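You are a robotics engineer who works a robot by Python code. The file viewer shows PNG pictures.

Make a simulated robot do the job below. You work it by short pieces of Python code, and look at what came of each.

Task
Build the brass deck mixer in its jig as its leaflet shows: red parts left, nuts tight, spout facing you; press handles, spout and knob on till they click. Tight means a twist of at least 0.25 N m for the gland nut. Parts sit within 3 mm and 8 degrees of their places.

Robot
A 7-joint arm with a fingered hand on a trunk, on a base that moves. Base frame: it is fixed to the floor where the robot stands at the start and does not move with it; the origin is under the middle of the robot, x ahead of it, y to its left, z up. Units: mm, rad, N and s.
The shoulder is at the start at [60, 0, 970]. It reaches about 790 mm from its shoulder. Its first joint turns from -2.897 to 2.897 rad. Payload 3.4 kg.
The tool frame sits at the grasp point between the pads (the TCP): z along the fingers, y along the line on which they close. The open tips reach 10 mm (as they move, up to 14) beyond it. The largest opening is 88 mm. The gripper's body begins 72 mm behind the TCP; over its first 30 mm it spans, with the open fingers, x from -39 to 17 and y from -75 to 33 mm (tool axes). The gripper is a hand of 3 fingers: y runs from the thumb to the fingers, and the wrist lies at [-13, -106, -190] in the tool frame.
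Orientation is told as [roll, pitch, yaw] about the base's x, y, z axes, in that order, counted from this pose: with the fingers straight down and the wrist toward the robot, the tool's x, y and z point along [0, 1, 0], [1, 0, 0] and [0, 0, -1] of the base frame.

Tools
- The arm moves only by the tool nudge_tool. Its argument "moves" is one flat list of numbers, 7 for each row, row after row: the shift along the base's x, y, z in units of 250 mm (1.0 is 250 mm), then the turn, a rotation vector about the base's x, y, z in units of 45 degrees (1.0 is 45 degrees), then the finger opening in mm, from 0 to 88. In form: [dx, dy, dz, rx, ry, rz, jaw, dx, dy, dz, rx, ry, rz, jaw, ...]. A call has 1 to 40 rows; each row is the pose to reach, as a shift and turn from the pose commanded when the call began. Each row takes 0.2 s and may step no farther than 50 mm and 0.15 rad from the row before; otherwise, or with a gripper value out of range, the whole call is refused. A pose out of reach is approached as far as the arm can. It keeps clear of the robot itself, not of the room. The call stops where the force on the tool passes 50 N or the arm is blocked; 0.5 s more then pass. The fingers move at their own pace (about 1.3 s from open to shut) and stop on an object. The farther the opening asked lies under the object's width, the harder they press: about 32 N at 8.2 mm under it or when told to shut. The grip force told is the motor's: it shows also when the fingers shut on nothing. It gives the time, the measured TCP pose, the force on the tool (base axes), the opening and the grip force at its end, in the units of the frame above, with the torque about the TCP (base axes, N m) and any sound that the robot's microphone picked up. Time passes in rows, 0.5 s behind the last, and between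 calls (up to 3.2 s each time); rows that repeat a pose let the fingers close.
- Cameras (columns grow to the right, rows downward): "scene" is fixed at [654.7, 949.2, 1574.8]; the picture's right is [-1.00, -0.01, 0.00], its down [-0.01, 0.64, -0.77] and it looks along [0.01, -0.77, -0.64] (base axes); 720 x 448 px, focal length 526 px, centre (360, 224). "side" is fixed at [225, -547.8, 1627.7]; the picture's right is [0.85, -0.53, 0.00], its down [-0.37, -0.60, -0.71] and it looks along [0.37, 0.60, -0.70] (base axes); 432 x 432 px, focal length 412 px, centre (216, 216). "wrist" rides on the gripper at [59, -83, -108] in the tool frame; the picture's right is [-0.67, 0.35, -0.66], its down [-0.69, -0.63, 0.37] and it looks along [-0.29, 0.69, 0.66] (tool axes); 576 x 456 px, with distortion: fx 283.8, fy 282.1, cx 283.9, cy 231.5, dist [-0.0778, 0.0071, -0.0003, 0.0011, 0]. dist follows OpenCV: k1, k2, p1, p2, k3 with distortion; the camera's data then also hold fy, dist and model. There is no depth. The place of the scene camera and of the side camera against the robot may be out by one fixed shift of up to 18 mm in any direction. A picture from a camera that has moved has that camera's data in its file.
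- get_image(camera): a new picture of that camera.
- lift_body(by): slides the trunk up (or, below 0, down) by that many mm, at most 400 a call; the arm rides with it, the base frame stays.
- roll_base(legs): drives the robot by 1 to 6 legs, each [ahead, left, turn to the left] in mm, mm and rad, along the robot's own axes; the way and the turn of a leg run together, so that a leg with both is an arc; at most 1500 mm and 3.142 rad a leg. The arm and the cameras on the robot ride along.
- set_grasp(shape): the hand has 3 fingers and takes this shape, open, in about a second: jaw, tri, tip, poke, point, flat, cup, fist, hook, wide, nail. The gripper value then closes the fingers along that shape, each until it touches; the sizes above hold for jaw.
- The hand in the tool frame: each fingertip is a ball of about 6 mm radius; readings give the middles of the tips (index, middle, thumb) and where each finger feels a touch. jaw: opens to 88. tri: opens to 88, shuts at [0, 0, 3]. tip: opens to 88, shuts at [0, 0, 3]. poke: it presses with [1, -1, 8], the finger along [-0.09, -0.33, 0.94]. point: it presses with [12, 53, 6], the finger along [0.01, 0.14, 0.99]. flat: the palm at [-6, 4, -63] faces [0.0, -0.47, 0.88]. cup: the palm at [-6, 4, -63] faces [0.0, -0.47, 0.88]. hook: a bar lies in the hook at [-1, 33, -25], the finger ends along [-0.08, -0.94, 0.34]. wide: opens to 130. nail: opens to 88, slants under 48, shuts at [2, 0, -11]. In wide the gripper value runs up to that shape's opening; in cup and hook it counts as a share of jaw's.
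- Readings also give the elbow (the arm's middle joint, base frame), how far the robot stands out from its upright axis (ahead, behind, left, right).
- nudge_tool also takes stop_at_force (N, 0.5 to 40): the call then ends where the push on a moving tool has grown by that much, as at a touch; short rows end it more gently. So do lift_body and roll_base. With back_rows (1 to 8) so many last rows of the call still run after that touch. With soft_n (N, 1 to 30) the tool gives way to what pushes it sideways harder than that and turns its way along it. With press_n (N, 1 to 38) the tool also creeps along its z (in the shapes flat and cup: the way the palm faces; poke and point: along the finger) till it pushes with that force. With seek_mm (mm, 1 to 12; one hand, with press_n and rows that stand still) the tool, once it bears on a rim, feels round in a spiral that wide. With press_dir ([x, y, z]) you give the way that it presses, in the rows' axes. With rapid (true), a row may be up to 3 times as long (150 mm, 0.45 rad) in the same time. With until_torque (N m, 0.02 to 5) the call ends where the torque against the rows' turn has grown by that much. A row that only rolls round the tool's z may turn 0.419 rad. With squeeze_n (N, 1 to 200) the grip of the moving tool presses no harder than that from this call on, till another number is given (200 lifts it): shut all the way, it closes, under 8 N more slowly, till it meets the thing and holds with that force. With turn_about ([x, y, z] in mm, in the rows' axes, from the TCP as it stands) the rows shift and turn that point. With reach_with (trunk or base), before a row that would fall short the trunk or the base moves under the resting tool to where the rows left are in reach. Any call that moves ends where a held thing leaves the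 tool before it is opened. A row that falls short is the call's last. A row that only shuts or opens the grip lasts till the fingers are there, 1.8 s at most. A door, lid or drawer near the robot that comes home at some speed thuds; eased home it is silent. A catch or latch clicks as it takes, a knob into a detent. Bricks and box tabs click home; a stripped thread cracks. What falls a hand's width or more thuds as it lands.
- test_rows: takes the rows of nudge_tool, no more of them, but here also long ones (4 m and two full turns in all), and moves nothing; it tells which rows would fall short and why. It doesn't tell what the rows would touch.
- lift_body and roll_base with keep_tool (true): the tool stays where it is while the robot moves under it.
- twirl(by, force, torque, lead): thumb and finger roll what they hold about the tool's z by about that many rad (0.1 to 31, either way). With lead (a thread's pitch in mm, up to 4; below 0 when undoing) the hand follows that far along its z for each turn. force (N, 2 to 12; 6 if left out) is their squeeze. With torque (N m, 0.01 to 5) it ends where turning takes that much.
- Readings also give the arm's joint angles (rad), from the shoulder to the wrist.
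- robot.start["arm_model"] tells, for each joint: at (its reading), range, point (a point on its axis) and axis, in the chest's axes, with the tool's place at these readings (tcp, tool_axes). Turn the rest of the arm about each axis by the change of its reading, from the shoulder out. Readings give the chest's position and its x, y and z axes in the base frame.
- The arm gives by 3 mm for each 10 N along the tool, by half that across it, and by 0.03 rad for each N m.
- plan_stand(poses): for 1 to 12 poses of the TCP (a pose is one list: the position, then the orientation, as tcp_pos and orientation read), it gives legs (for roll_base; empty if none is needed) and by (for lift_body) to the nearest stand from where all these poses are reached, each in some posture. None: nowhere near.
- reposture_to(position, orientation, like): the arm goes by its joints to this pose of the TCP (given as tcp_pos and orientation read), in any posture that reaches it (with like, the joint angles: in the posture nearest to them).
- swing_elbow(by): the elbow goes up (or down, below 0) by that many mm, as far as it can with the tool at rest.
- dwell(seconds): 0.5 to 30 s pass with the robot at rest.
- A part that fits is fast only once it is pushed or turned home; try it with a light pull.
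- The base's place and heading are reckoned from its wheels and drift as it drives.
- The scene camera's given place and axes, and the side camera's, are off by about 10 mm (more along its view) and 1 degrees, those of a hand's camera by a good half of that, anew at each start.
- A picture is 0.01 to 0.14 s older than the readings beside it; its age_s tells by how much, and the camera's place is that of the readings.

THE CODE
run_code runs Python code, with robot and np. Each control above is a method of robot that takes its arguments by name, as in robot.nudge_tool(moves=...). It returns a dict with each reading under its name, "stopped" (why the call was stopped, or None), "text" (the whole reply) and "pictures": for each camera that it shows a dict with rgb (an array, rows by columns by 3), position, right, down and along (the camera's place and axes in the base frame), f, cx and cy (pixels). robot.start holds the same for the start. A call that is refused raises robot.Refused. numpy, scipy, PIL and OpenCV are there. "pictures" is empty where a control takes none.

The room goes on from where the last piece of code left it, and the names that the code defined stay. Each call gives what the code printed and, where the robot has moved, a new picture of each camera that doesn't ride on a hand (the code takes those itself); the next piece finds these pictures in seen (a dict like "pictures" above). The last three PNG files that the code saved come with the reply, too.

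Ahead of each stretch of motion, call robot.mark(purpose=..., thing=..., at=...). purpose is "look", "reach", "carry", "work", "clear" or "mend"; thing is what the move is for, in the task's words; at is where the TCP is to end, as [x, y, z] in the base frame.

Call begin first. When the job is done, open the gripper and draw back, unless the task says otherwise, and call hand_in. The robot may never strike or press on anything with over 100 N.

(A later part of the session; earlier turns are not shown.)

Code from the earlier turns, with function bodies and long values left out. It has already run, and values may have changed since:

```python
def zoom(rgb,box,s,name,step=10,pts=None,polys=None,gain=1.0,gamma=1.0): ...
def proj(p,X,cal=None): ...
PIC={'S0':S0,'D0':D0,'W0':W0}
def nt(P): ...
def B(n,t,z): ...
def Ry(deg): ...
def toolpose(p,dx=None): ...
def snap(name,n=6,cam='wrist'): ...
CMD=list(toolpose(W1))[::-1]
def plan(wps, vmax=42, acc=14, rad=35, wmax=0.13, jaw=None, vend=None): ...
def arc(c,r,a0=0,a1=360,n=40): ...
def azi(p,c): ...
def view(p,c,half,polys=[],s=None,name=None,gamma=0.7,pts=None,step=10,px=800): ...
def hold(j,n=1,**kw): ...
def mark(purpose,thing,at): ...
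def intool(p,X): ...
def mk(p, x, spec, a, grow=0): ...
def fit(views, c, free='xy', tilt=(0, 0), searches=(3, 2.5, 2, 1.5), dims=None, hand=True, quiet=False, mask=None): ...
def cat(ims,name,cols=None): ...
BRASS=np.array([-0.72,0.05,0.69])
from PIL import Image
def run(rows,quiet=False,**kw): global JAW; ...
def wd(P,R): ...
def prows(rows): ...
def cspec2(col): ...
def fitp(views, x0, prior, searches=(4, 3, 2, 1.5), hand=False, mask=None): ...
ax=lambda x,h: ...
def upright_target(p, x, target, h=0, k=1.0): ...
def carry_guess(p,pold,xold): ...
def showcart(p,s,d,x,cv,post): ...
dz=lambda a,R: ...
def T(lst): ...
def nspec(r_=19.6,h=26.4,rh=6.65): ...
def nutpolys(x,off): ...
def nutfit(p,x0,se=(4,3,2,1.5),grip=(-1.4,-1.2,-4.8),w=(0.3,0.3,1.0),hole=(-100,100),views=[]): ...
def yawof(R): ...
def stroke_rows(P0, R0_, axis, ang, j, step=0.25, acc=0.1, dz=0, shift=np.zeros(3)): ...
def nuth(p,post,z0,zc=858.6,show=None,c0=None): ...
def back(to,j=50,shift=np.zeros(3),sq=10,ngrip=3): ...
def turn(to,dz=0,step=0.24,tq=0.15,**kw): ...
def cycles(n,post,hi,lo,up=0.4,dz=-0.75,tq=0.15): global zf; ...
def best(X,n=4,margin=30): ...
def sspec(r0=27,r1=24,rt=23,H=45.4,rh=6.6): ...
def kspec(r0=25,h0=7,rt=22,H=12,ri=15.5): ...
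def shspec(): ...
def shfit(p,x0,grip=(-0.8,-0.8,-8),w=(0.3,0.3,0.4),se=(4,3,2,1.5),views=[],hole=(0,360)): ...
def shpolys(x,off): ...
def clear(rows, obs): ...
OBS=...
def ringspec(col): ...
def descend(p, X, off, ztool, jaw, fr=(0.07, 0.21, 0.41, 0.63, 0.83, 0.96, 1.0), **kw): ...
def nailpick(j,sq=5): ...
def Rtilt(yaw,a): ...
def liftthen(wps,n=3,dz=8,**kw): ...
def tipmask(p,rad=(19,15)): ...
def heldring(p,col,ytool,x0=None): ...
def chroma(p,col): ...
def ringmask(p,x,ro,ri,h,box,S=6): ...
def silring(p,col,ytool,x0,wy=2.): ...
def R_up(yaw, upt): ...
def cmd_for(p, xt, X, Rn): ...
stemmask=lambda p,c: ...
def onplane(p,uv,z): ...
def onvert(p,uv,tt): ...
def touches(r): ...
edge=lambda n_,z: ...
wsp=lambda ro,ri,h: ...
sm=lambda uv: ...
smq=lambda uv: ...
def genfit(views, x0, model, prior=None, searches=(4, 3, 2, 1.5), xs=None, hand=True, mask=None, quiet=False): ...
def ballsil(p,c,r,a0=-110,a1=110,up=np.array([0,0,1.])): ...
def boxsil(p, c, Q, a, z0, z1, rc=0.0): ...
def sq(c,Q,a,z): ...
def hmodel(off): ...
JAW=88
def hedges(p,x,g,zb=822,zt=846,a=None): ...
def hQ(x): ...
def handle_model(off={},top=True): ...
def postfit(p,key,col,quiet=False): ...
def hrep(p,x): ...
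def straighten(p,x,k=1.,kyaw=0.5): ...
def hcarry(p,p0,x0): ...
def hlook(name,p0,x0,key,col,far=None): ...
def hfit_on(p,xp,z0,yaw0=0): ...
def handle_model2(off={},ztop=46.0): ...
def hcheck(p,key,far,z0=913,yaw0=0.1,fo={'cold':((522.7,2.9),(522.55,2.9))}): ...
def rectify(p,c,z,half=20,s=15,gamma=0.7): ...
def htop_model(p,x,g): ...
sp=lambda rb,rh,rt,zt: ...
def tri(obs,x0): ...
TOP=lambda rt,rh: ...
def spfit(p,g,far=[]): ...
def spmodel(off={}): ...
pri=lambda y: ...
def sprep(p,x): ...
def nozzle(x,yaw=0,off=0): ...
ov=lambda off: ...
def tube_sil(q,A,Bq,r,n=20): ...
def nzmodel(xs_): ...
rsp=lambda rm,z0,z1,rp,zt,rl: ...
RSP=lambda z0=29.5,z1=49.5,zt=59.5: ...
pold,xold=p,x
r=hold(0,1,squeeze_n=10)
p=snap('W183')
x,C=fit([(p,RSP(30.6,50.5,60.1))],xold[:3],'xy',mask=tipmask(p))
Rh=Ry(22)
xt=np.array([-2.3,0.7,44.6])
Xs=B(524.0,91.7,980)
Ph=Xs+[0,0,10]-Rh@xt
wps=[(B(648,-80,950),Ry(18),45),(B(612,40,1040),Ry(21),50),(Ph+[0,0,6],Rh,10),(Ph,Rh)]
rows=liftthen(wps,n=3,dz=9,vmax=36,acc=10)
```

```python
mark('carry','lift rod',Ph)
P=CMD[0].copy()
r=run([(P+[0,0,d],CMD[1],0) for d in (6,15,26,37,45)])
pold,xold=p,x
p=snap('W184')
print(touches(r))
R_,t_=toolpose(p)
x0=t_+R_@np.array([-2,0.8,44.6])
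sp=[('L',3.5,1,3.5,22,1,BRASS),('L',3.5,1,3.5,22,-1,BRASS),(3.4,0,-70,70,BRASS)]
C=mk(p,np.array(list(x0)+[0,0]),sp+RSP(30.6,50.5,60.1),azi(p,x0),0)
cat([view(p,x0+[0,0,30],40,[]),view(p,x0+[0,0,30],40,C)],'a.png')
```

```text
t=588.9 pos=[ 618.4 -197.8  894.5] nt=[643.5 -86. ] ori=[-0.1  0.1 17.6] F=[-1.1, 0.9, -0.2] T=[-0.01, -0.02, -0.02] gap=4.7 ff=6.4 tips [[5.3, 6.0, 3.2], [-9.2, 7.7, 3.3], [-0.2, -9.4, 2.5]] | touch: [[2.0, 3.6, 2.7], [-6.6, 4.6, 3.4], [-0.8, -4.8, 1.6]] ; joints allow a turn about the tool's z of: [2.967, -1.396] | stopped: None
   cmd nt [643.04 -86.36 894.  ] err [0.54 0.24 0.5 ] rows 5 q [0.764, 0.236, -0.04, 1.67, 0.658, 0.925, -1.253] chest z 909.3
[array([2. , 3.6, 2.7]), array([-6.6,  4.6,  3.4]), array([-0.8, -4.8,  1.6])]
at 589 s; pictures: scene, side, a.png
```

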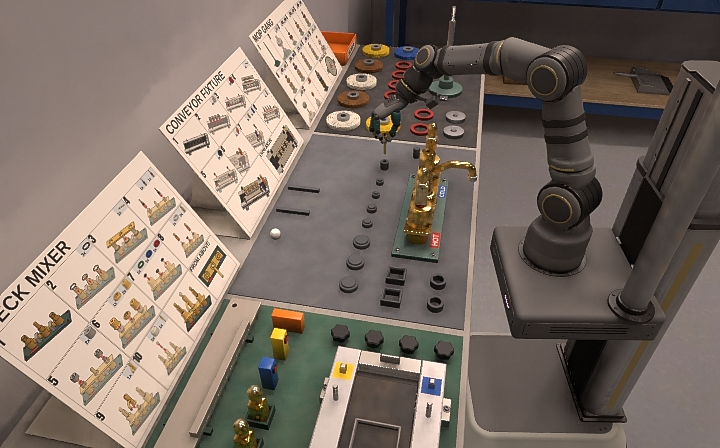

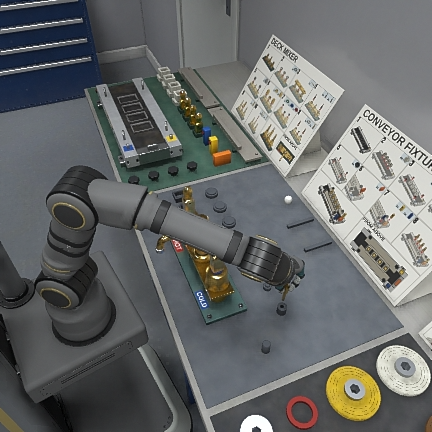

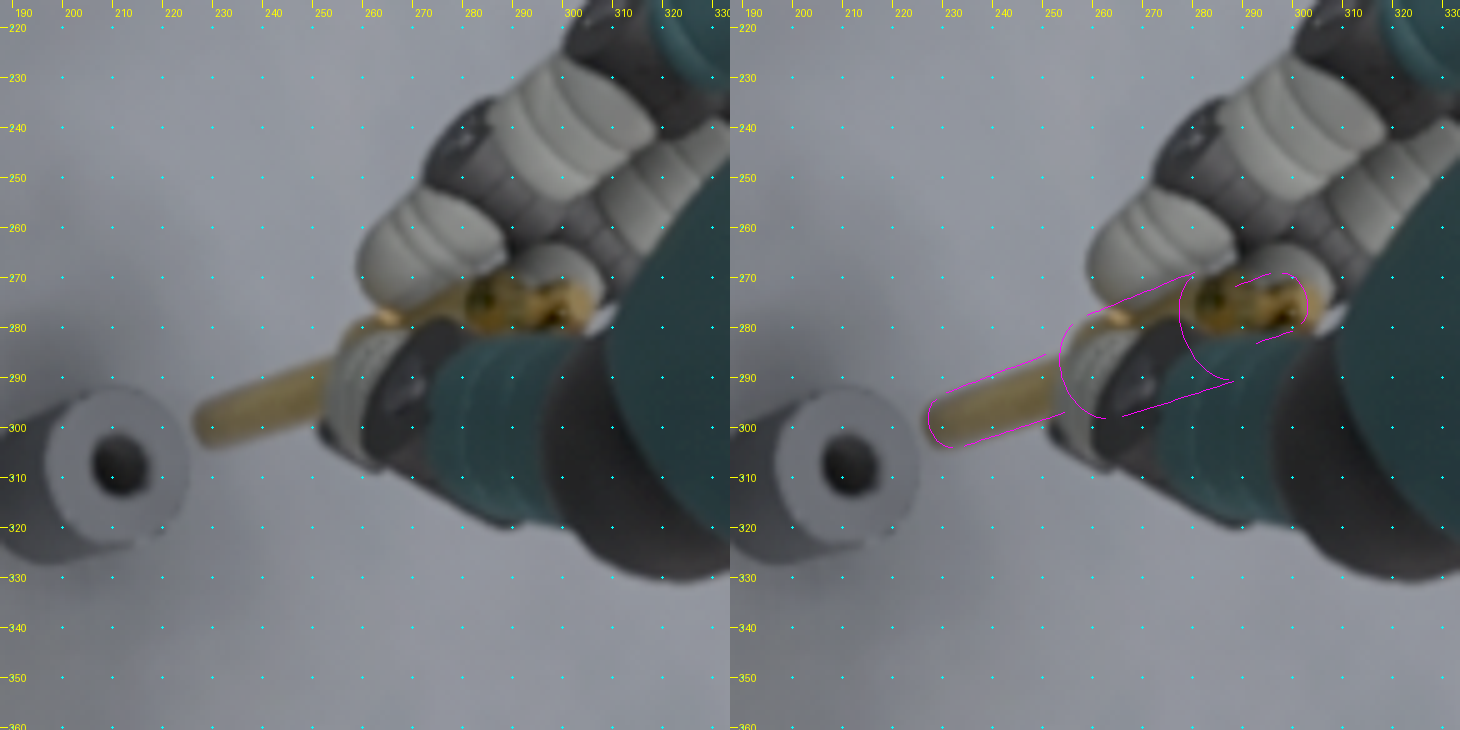

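```python
RLO=[('L',3.5,1.5,3.5,20,1,BRASS),('L',3.5,1.5,3.5,20,-1,BRASS),(3.4,0,-70,70,BRASS)]
RTP=[('L',3,54.5,3,59,1,0),('L',3,54.5,3,59,-1,0),(2.8,60.1,110,250,BRASS)]
def rodprior(p):
    def pr(y):
        g=intool(p,ax(y,41.6)); return np.array([(g[0]+2.2)/0.4,(g[1]-0.7)/0.4,(g[2]-3)/0.4])
    return pr
x,C=fitp([(p,RLO)],list(x0)+[0,0],rodprior(p),searches=(3,2,1.5))
xt=intool(p,x[:3]); upt=(intool(p,ax(x,50))-xt)/50; print(xt,upt)
C2=mk(p,x,RLO+RTP,azi(p,x[:3]),0)
view(p,ax(x,30),35,C2,name='a.png')
prod,xrod=p,x
```

```text
fitp nt [643.21 -87.39 849.44] tilt(nt) [ 0.76 -0.47] in tool [-1.61  0.29 44.63] res 0.30 n 74 prior [-0.01 -0.    0.08]
[-1.61  0.29 44.63] [-0.01  0.01 -1.  ]
at 589 s; pictures: a.png
```

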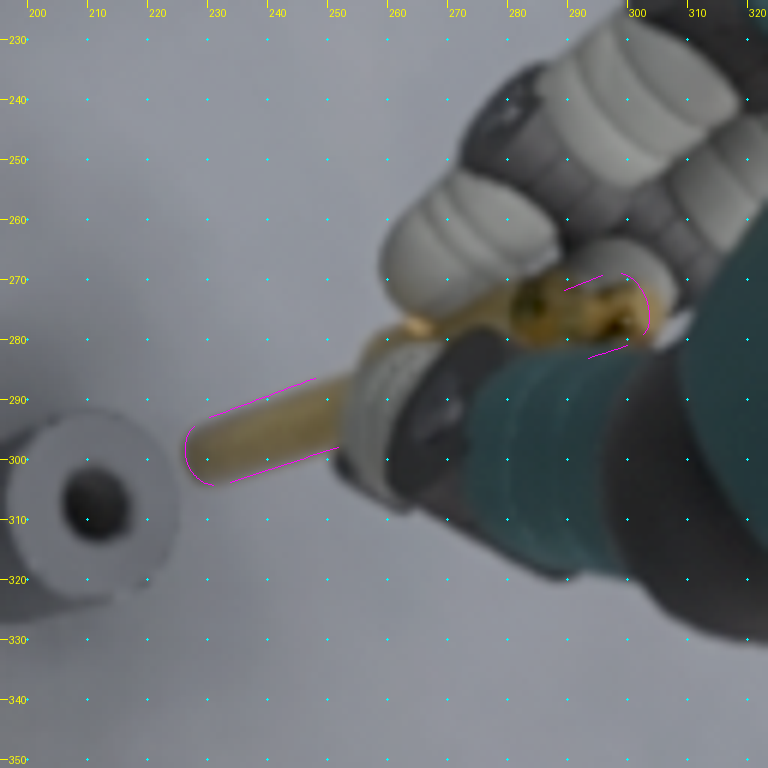

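```python
Ph=Xs+[0,0,11]-Rh@xt
wps=[(B(644,-74,955),Ry(18),45),(B(610,40,1042),Ry(21),50),(Ph+[0,0,6],Rh,10),(Ph,Rh)]
rows=plan(wps,vmax=36,acc=10)
clear(rows,{k:OBS[k] for k in ('coldh','hoth','spoutm')})
r=run(rows)
p=snap('W185')
xr=carry_guess(p,prod,xrod)
xs,Cs=fit([(p,TOP(13.38,5.4))],Xs,'xy',searches=(4,3,2,1.5))
C2=mk(p,xr,RLO+RTP,azi(p,xr[:3]),0)
print('rod',nt(xr[:3]))
cat([view(p,Xs+[0,0,15],35,[]),view(p,Xs+[0,0,15],35,Cs[0]+C2)],'a.png')
```

```text
clearance coldh 36 (1, array([  74., -100.,  -97.]))
   clearance hoth 57 (11, array([20., 40., 10.]))
   clearance spoutm 51 (11, array([-2., 40., 10.]))
t=592.6 pos=[ 533.1    0.7 1034.9] nt=[524.7  94.4] ori=[-0.1 -0.1 21.6] F=[-0.6, -0.2, 0.5] T=[0.01, 0.02, 0.0] gap=4.7 ff=8.3 tips [[4.8, 5.2, 2.9], [-10.6, 7.7, 2.3], [-0.2, -9.4, 2.5]] | touch: [[1.1, 4.1, 3.1], [-8.6, 5.4, 3.2], [-1.9, -6.4, 3.0]] ; joints allow a turn about the tool's z of: [0.349, -1.571] | stopped: None
   cmd nt [ 523.13   93.08 1035.63] err [ 1.75  1.01 -0.73] rows 12 q [0.627, -0.471, 0.113, 1.927, 0.492, 1.199, -0.778] chest z 909.4
fit nt [523.06  91.56 980.  ]  in tool [-2.07 -2.56 54.84]  res 0.24 n 136
rod [525.5   93.04 990.22]
at 593 s; pictures: scene, side, a.png
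```

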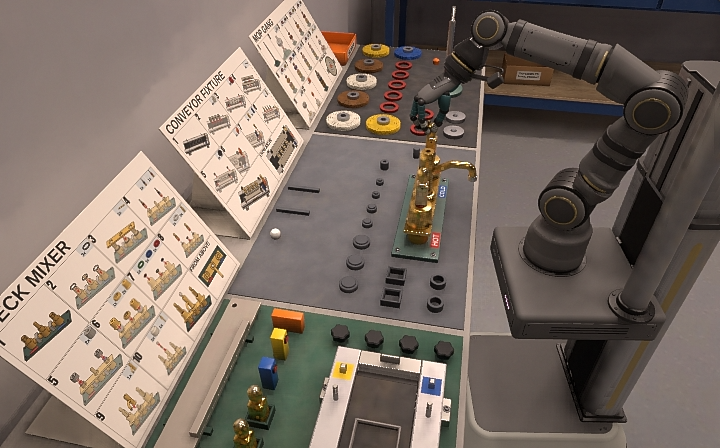

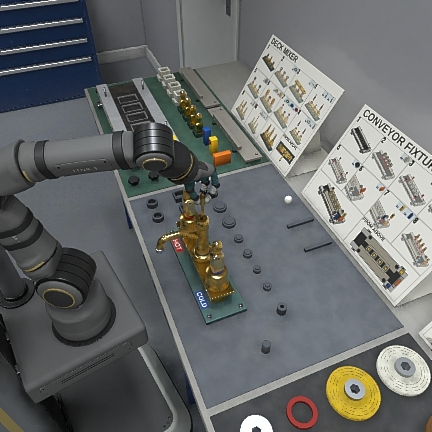

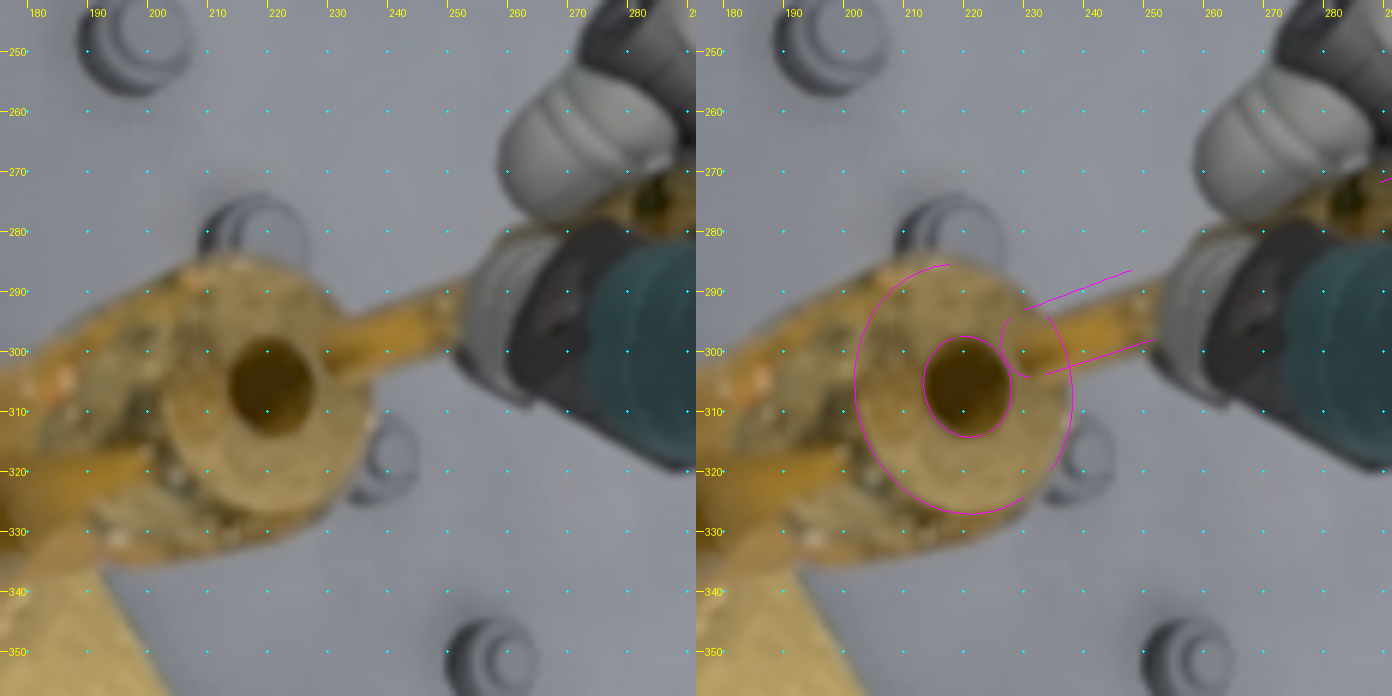

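```python
Pn=cmd_for(p,xt,xs[:3]+[0,0,2.5],CMD[1])
print(nt(Pn))
P=CMD[0].copy()
r=run([(P+(Pn-P)*np.array([0.8,0.8,0.4]),CMD[1],0),(Pn,CMD[1],0),(Pn,CMD[1],0)])
p=snap('W186')
xr=carry_guess(p,prod,xrod)
Cr=mk(p,xr,RLO,azi(p,xr[:3]),0)
def rodmask(p,xr):
    a=proj(p,xr[:3]); b=proj(p,ax(xr,30))
    def m(uv):
        d=b-a; s=np.clip(((uv-a)@d)/(d@d),0,1); return np.linalg.norm(uv-a-s[:,None]*d,axis=1)<8
    return m
xs,Cs=fit([(p,TOP(13.38,5.4))],xs[:3],'xy',searches=(3,2,1.5),mask=rodmask(p,xr))
print('rod',nt(xr[:3]))
cat([view(p,Xs+[0,0,10],30,[]),view(p,Xs+[0,0,10],30,Cs[0]+Cr)],'a.png')
```

```text
[ 520.69   91.6  1027.9 ]
t=593.5 pos=[ 528.4    0.  1029.4] nt=[520.2  92.9] ori=[-0.1 -0.1 21.6] F=[-0.1, -0.3, -0.3] T=[0.0, -0.01, 0.04] gap=4.6 ff=8.3 tips [[4.8, 5.2, 2.9], [-10.6, 7.7, 2.3], [-0.2, -9.4, 2.5]] | touch: [[2.1, 2.9, 3.1], [-8.7, 4.9, 3.0], [-2.2, -4.8, 2.4]] ; joints allow a turn about the tool's z of: [0.175, -1.571] | stopped: None
   cmd nt [ 520.69   91.6  1027.9 ] err [-0.28  1.34  1.5 ] rows 3 q [0.623, -0.494, 0.099, 1.963, 0.496, 1.19, -0.798] chest z 909.4
fit nt [524.84  91.69 980.  ]  in tool [-2.23  4.07 49.55]  res 0.23 n 79
rod [521.08  90.87 984.91]
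at 593 s; pictures: scene, side, a.png
```

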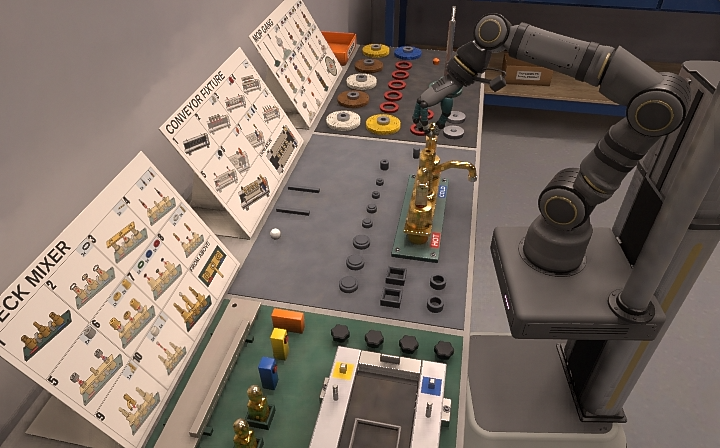

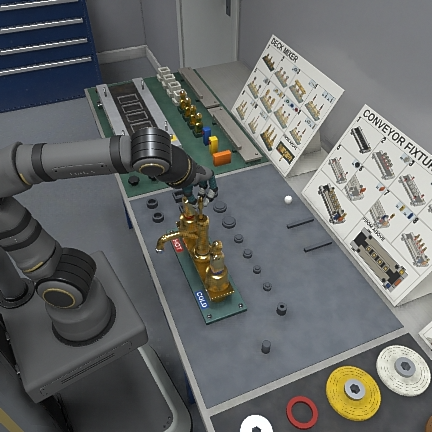

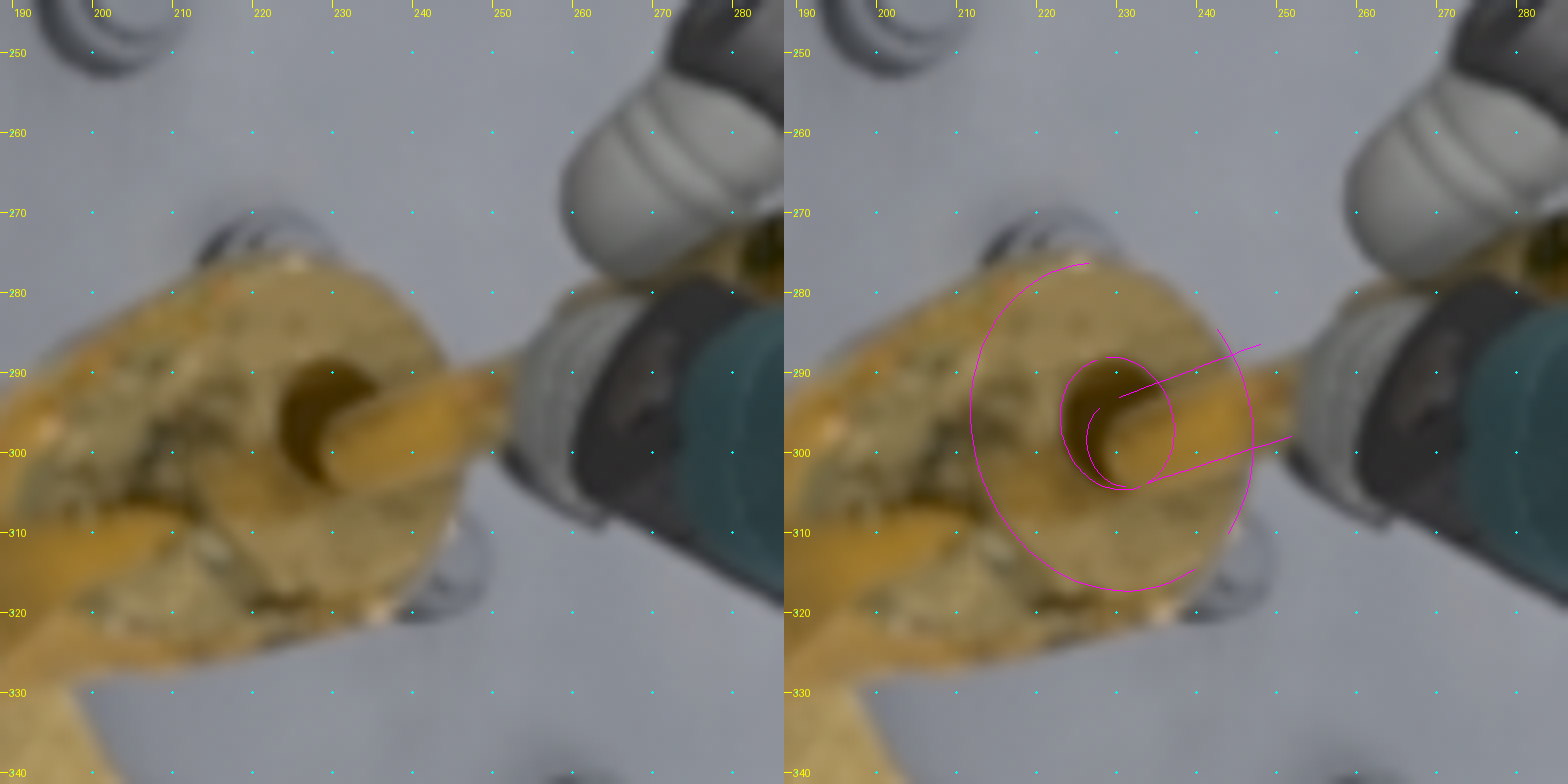

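```python
for nm in ('W185','W186'):
    q=PIC[nm]; xr_=carry_guess(q,prod,xrod)
    xs_,Cs_=fit([(q,TOP(13.38,5.4))],xs[:3] if nm=='W186' else B(523.06,91.56,980),'xyz',searches=(2,1.5,1.5),mask=rodmask(q,xr_))
    RL2=[('L',3.5,9,3.5,20,1,BRASS),('L',3.5,9,3.5,20,-1,BRASS)] if nm=='W185' else [('L',3.5,12,3.5,20,1,BRASS),('L',3.5,12,3.5,20,-1,BRASS),('L',3.5,0.5,3.5,4,1,0),('L',3.5,0.5,3.5,4,-1,0),(3.4,0,-70,70,0)]
    xr2,Cr2=fitp([(q,RL2)],xr_,rodprior(q),searches=(3,2,1.5))
ims=[zoom(PIC[nm]['rgb'],(210,270,275,320),11,None,gamma=0.7) for nm in ('W184','W185','W186')]
ims.append(zoom(p['rgb'],(210,270,275,320),11,None,gamma=0.7,polys=[proj(p,c) for c in Cs_[0]+Cr2[0]]))
cat(ims,'a.png',2)
```

```text
fit nt [524.63  91.07 977.33]  in tool [-3.09 -1.28 57.52]  res 0.12 n 111
fitp nt [545.14  86.58 995.44] tilt(nt) [-26.41   8.41] in tool [-14.88  16.16  39.48] res 0.00 n 3 prior [ 0.  0. -0.]
fit nt [525.33  91.56 979.25]  in tool [-2.52  4.48 50.31]  res 0.14 n 75
fitp nt [522.28  89.47 984.96] tilt(nt) [-1.04  1.45] in tool [-3.36  0.89 44.59] res 0.13 n 60 prior [-0.05 -0.04  0.01]
at 593 s; pictures: a.png
```

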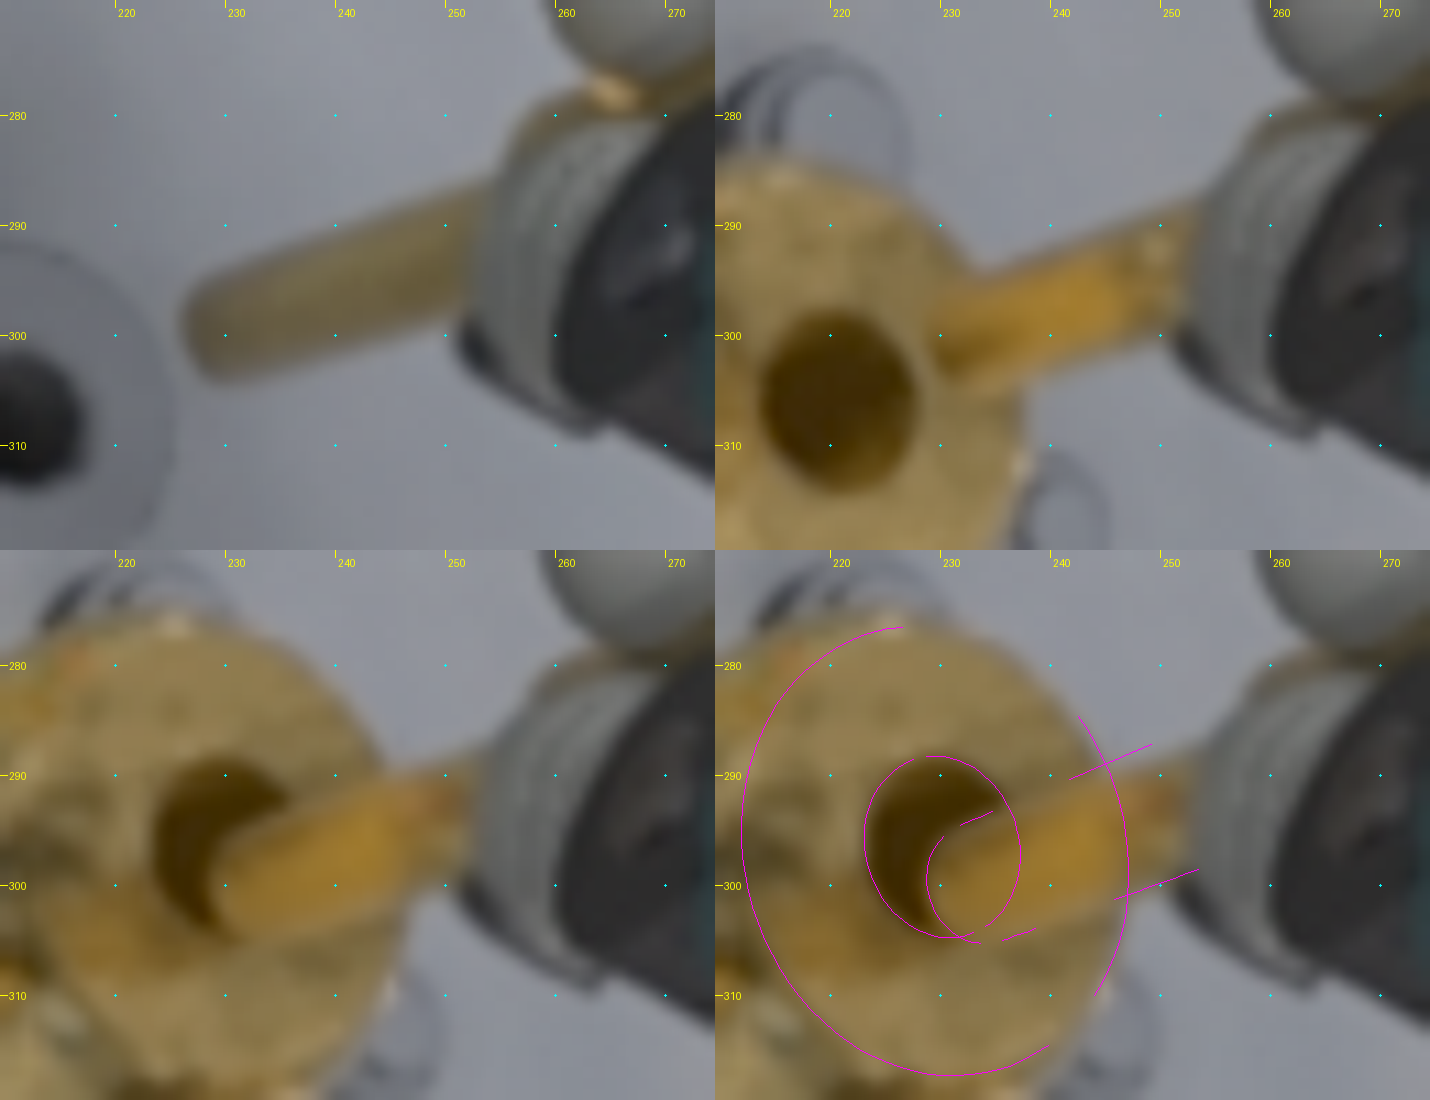

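```python
prod,xrod=p,xr2; xt=intool(p,xr2[:3])
d=CMD[1]@np.array([0.7,2.6,3.4]); P=CMD[0].copy()
r=run([(P+d*[0.8,0.8,0.5],CMD[1],0),(P+d,CMD[1],0),(P+d,CMD[1],0)])
p=snap('W187')
xr=carry_guess(p,prod,xrod)
xs,Cs=fit([(p,TOP(13.38,5.4))],B(524.5,91.6,979.5),'xy',searches=(4,3,2,1.5),mask=rodmask(p,xr))
xs,Cs=fit([(p,TOP(13.38,5.4))],xs[:3],'xyz',searches=(2,1.5),mask=rodmask(p,xr))
xr2,Cr2=fitp([(p,RL2)],xr,rodprior(p),searches=(2,1.5))
cat([zoom(p['rgb'],(205,270,275,330),11,None,gamma=0.7),zoom(p['rgb'],(205,270,275,330),11,None,gamma=0.7,polys=[proj(p,c) for c in Cs[0]+Cr2[0]])],'a.png')
```

```text
t=594.4 pos=[ 531.6    0.9 1024.2] nt=[523.2  94.3] ori=[-0.1 -0.1 21.6] F=[-0.6, -0.3, -0.3] T=[0.01, -0.01, 0.01] gap=4.6 ff=8.3 tips [[4.8, 5.2, 2.9], [-10.6, 7.7, 2.3], [-0.2, -9.4, 2.5]] | touch: [[0.5, 3.6, 2.8], [-7.9, 4.6, 2.6], [-2.5, -5.1, 2.4]] ; joints allow a turn about the tool's z of: [0.175, -1.571] | stopped: None
   cmd nt [ 522.84   93.22 1024.5 ] err [ 0.52  1.02 -0.3 ] rows 3 q [0.62, -0.49, 0.108, 1.977, 0.497, 1.173, -0.794] chest z 909.4
fit nt [525.55  91.21 979.5 ]  in tool [-4.01  0.81 45.04]  res 0.16 n 65
fit nt [527.03  90.73 977.09]  in tool [-5.    2.   47.45]  res 0.19 n 66
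fitp nt [525.32  91.61 979.96] tilt(nt) [-1.   1.7] in tool [-3.56  0.75 44.58] res 0.11 n 52 prior [-0.16 -0.1  -0.01]
at 594 s; pictures: scene, side, a.png
```

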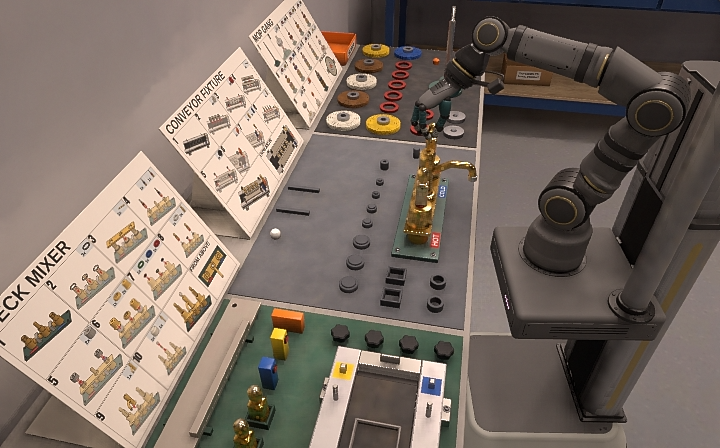

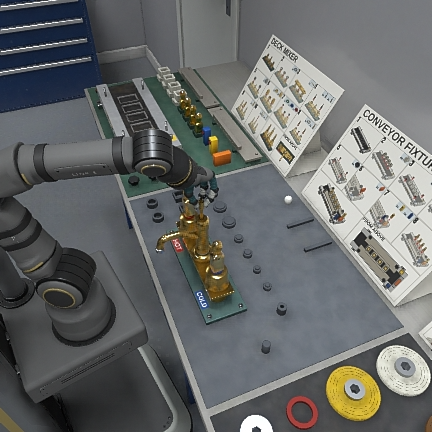

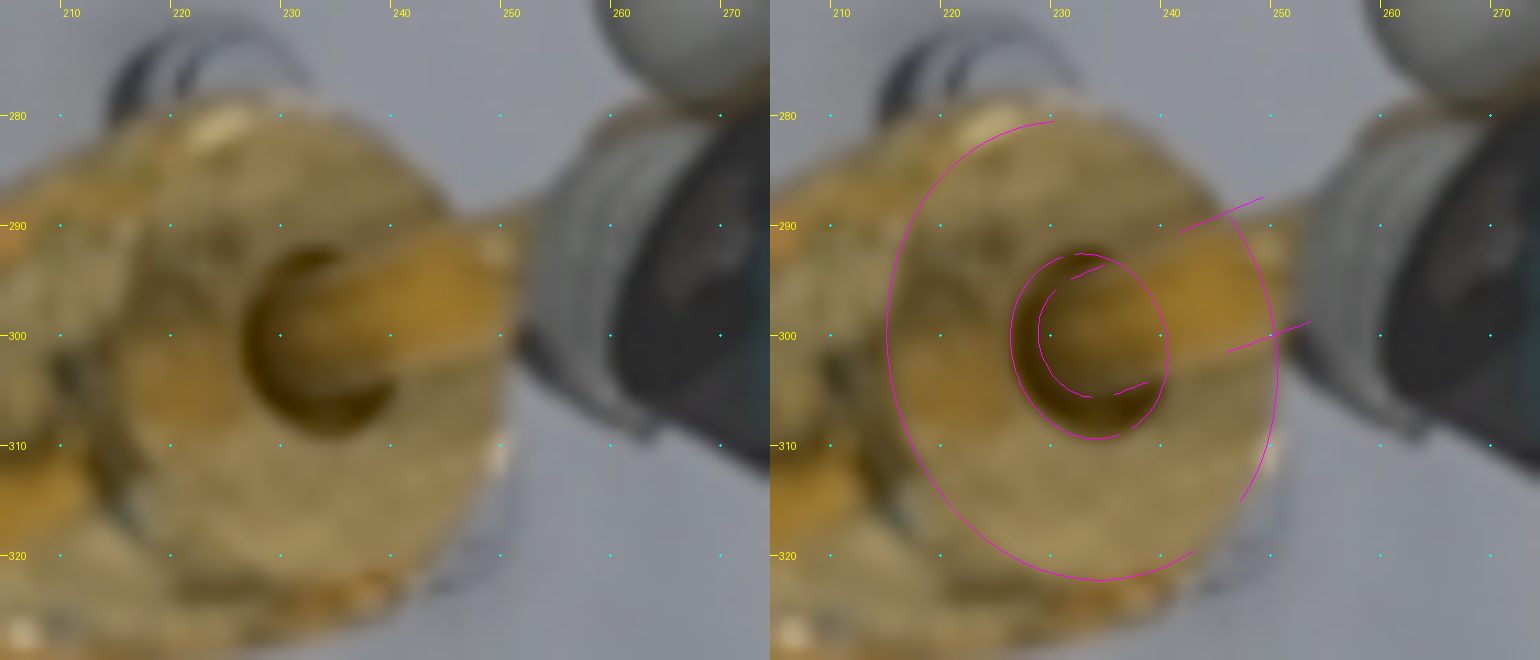

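```python
P=CMD[0].copy(); R=CMD[1].copy()
mark('carry','lift rod',P+[0,0,-31])
rows=[(P+R@np.array([-1.4*min(1,d/24),0.2,d]),R,0) for d in (4,9,14,19,23,27,30,32,34)]
r=run(rows,stop_at_force=4)
p=snap('W188')
print(touches(r))
cat([view(p,Xs+[0,0,12],35,[]),Image.fromarray(p['rgb'])],'a.png')
```

```text
t=596.9 pos=[531.    0.4 995.4] nt=[522.7  93.7] ori=[-0.1 -0.1 21.6] F=[-1.0, 1.8, 0.2] T=[0.0, 0.02, 0.02] gap=4.3 ff=10.6 tips [[4.8, 5.2, 2.9], [-10.6, 7.7, 2.3], [-0.2, -9.4, 2.5]] | touch: [[2.2, 3.7, 2.9], [-7.9, 5.2, 3.2], [-0.9, -5.1, 2.9]] ; joints allow a turn about the tool's z of: [0.175, -1.745] ; stopped in row 9: the force on the tool changed by as much as was asked; the commanded pose now lies on the row's line, as far along as the tool got | stopped: stopped in row 9: the force on the tool changed by as much as was asked; the commanded pose now lies on the row's line, as far along as the tool got
   cmd nt [522.66  93.72 995.4 ] err [0. 0. 0.] rows 9 q [0.604, -0.503, 0.098, 2.082, 0.513, 1.089, -0.838] chest z 909.4
[array([2.2, 3.7, 2.9]), array([-7.9,  5.2,  3.2]), array([-0.9, -5.1,  2.9])]
at 597 s; pictures: scene, side, a.png
```

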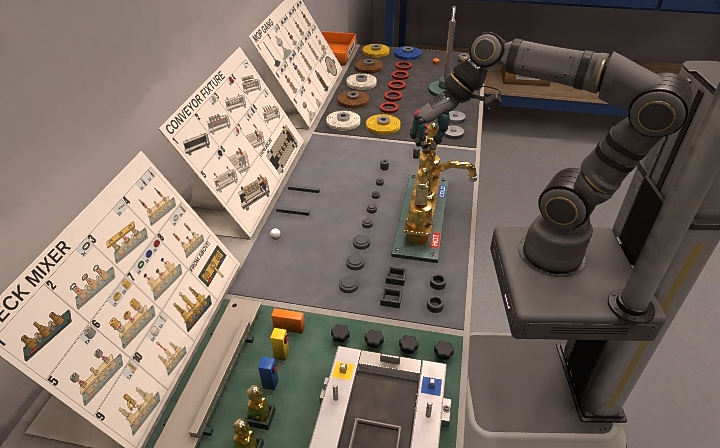

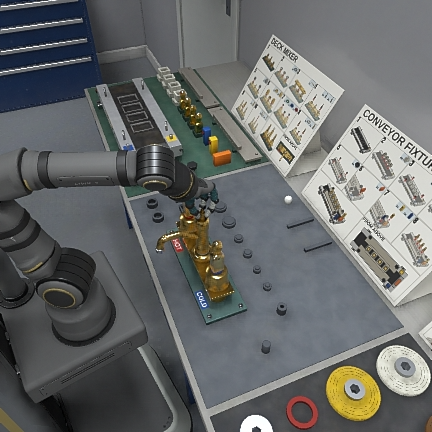

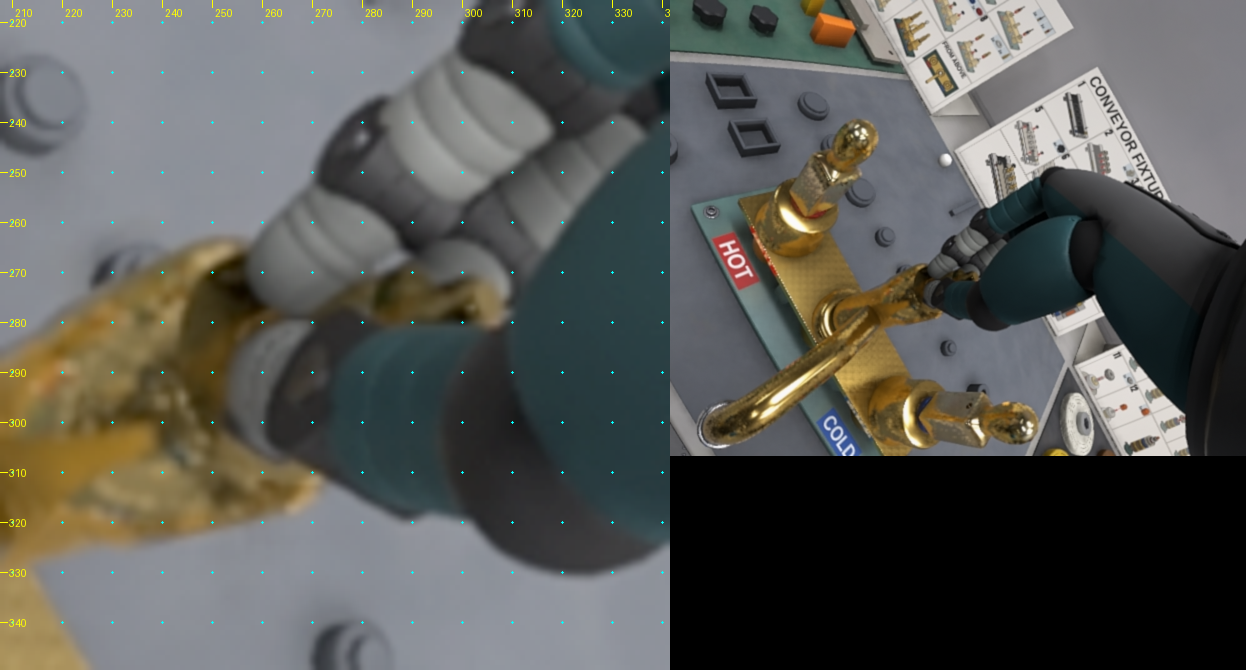

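```python
K0=B(835.5,227.5,803.6)
L=best(K0+[0,0,10],n=10); print(L)
ims=[view(PIC[nm],K0+[0,0,10],22,[],px=440,gamma=1.0) for _,nm,_ in L[:6]]+[view(p,K0+[0,0,10],22,[],px=440,gamma=1.0)]
cat(ims,'a.png',4)
```

```text
[(163, 'W149', array([358., 359.])), (164, 'W148', array([360., 362.])), (167, 'W147', array([352., 361.])), (176, 'W146', array([336., 363.])), (176, 'W150', array([328., 364.])), (186, 'W119', array([305., 162.])), (189, 'W118', array([300., 167.])), (210, 'W117', array([258., 197.])), (258, 'W134', array([439., 368.])), (258, 'W135', array([439., 367.]))]
at 597 s; pictures: a.png
```

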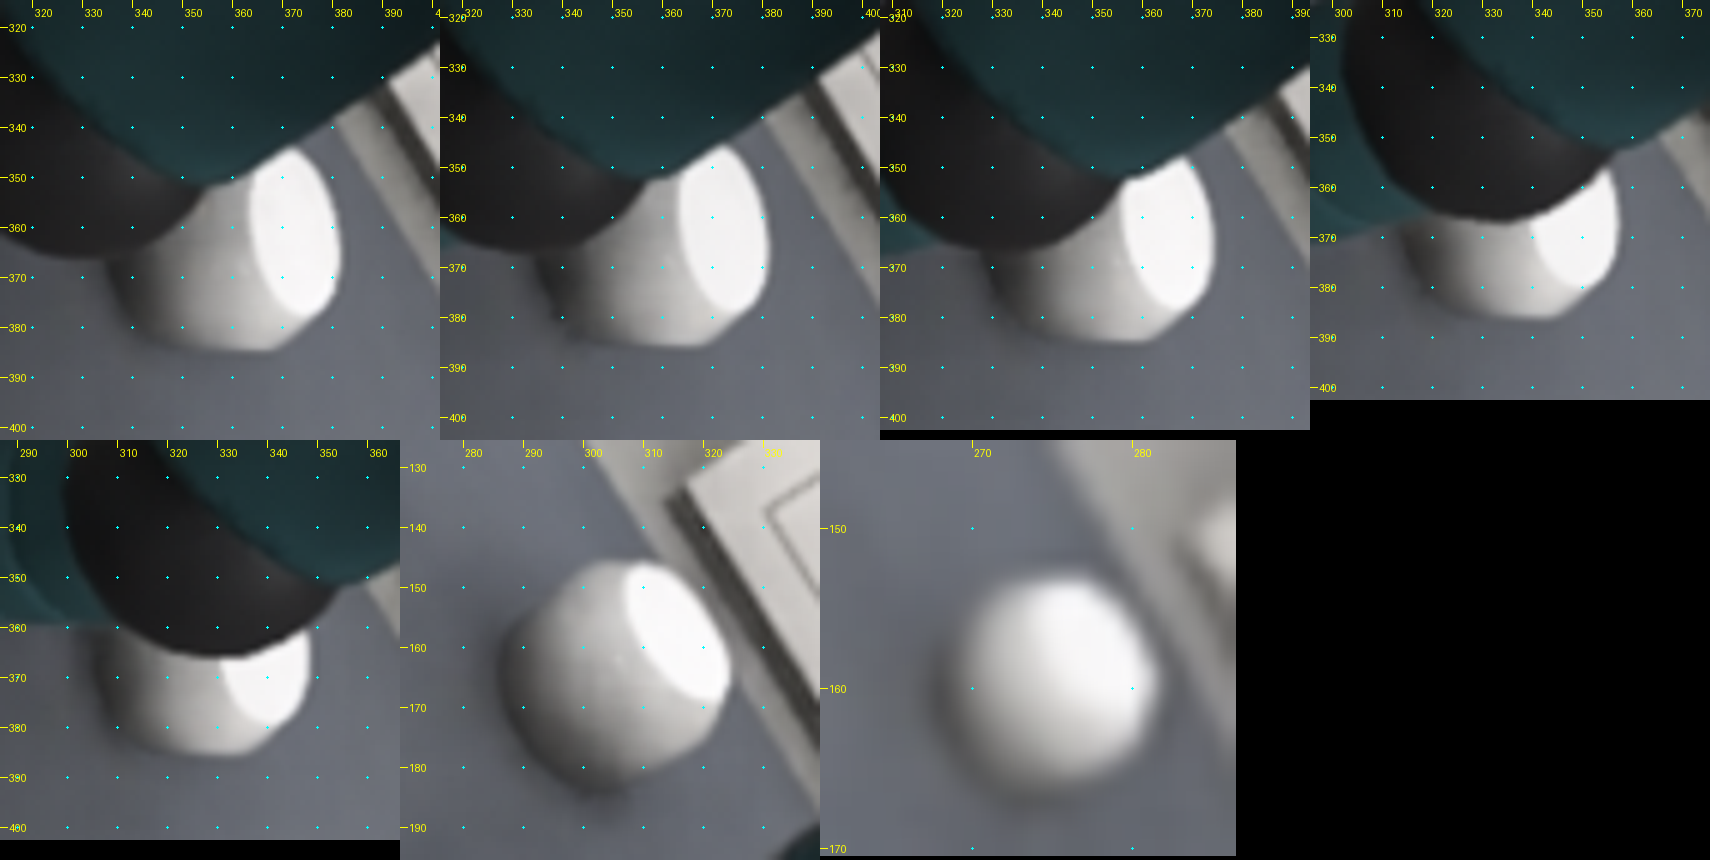

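```python
KSP=lambda rt=8,H=20,rm=11,z1=6,z2=14,rb=8:[(rt,H,-85,85,0),(rt,H,110,250,0),('L',rm,z1+0.8,rm,z2-0.8,1,0),('L',rm,z1+0.8,rm,z2-0.8,-1,0),('L',rm-(rm-rt)*0.2,z2+(H-z2)*0.2,rm-(rm-rt)*0.8,z2+(H-z2)*0.8,1,0),('L',rm-(rm-rt)*0.2,z2+(H-z2)*0.2,rm-(rm-rt)*0.8,z2+(H-z2)*0.8,-1,0),(rb,0,-45,45,0)]
ims=[]
for nm in ('W119','W118','W117','W149'):
    q=PIC[nm]
    xk,Ck=fit([(q,[(8,20,-85,85,0),(8,20,110,250,0)])],K0,'xy',searches=(5,4,3,2),hand=(nm=='W149'))
    xk,Ck=fit([(q,KSP)],xk[:3],'xy',searches=(2,2,1.5),dims=[8,20,11,6,14,8],hand=(nm=='W149'))
    ims.append(view(q,xk[:3]+[0,0,10],18,[],px=440,gamma=0.8));ims.append(view(q,xk[:3]+[0,0,10],18,Ck[0],px=440,gamma=0.8))
cat(ims,'a.png',4)
```

```text
fit nt [831.54 225.77 803.6 ]  in tool [25.49 69.41 -5.49]  res 0.13 n 79
fit nt [835.08 225.98 803.6 ]  in tool [24.81 72.89 -5.5 ] dims [ 8.04 18.13 10.68  6.28 14.   12.23] res 0.10 n 123
fit nt [830.92 225.98 803.6 ]  in tool [25.25 69.13 -0.2 ]  res 0.12 n 78
fit nt [828.99 225.93 803.6 ]  in tool [25.69 67.24 -0.2 ] dims [ 7.8  21.08 10.18  7.3  17.    6.73] res 0.11 n 125
fit nt [833.15 226.47 803.6 ]  in tool [25.83 67.04 40.94]  res 0.12 n 79
fit nt [837.16 226.61 803.6 ]  in tool [24.96 70.95 40.93] dims [ 8.17 16.64 10.94  8.39 10.7  10.99] res 0.11 n 131
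fit nt [832.73 228.23 803.6 ]  in tool [-54.44 -15.3   -5.47]  res 0.25 n 79
fit nt [835.54 225.66 803.6 ]  in tool [-57.71 -13.35  -5.46] dims [ 8.05 17.63 10.91  8.47 12.31 12.72] res 0.10 n 103
at 597 s; pictures: a.png
```

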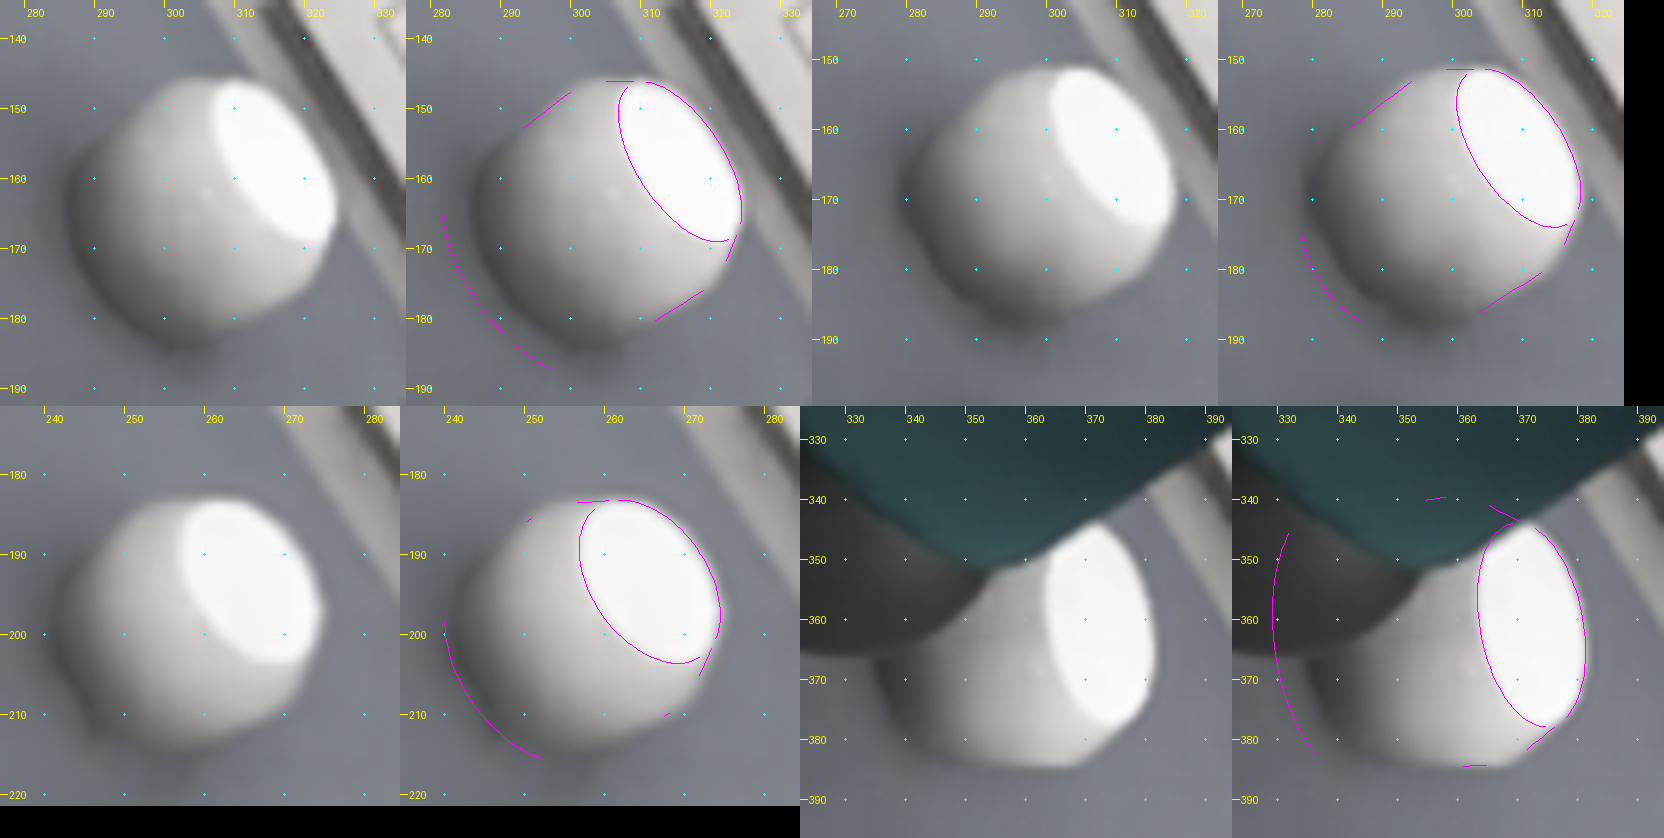

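```python
TF=lambda rt=8:[(rt,0,-85,85,0),(rt,0,110,250,0)]
V=[(PIC[nm],TF) for nm in ('W119','W118','W117','W149','W147','W148')]
xk,Ck=fit(V,B(835.3,226,821.5),'xyz',searches=(3,2,2,1.5),dims=[8])
ims=[]
for nm in ('W119','W117','W149','W150'):
    q=PIC[nm]
    x1,_=fit([(q,TF(8.05))],xk[:3],'xy',searches=(3,2,1.5),quiet=True)
    H=xk[2]-803.6
    pol=[arc(x1[:3]+[0,0,z-H],r_,0,360,60) for r_,z in ((8.05,H),(11,H-5),(11,H-9),(9.5,0))]
    ims.append(view(q,x1[:3]+[0,0,-9],17,[],px=440,gamma=0.7,step=0));ims.append(view(q,x1[:3]+[0,0,-9],17,pol,px=440,gamma=0.7,step=0))
cat(ims,'a.png',4)
```

```text
fit nt [835.34 226.22 821.46]  in tool [ 24.86  73.15 -23.35] dims [8.05] res 0.28 n 407
at 597 s; pictures: a.png
```

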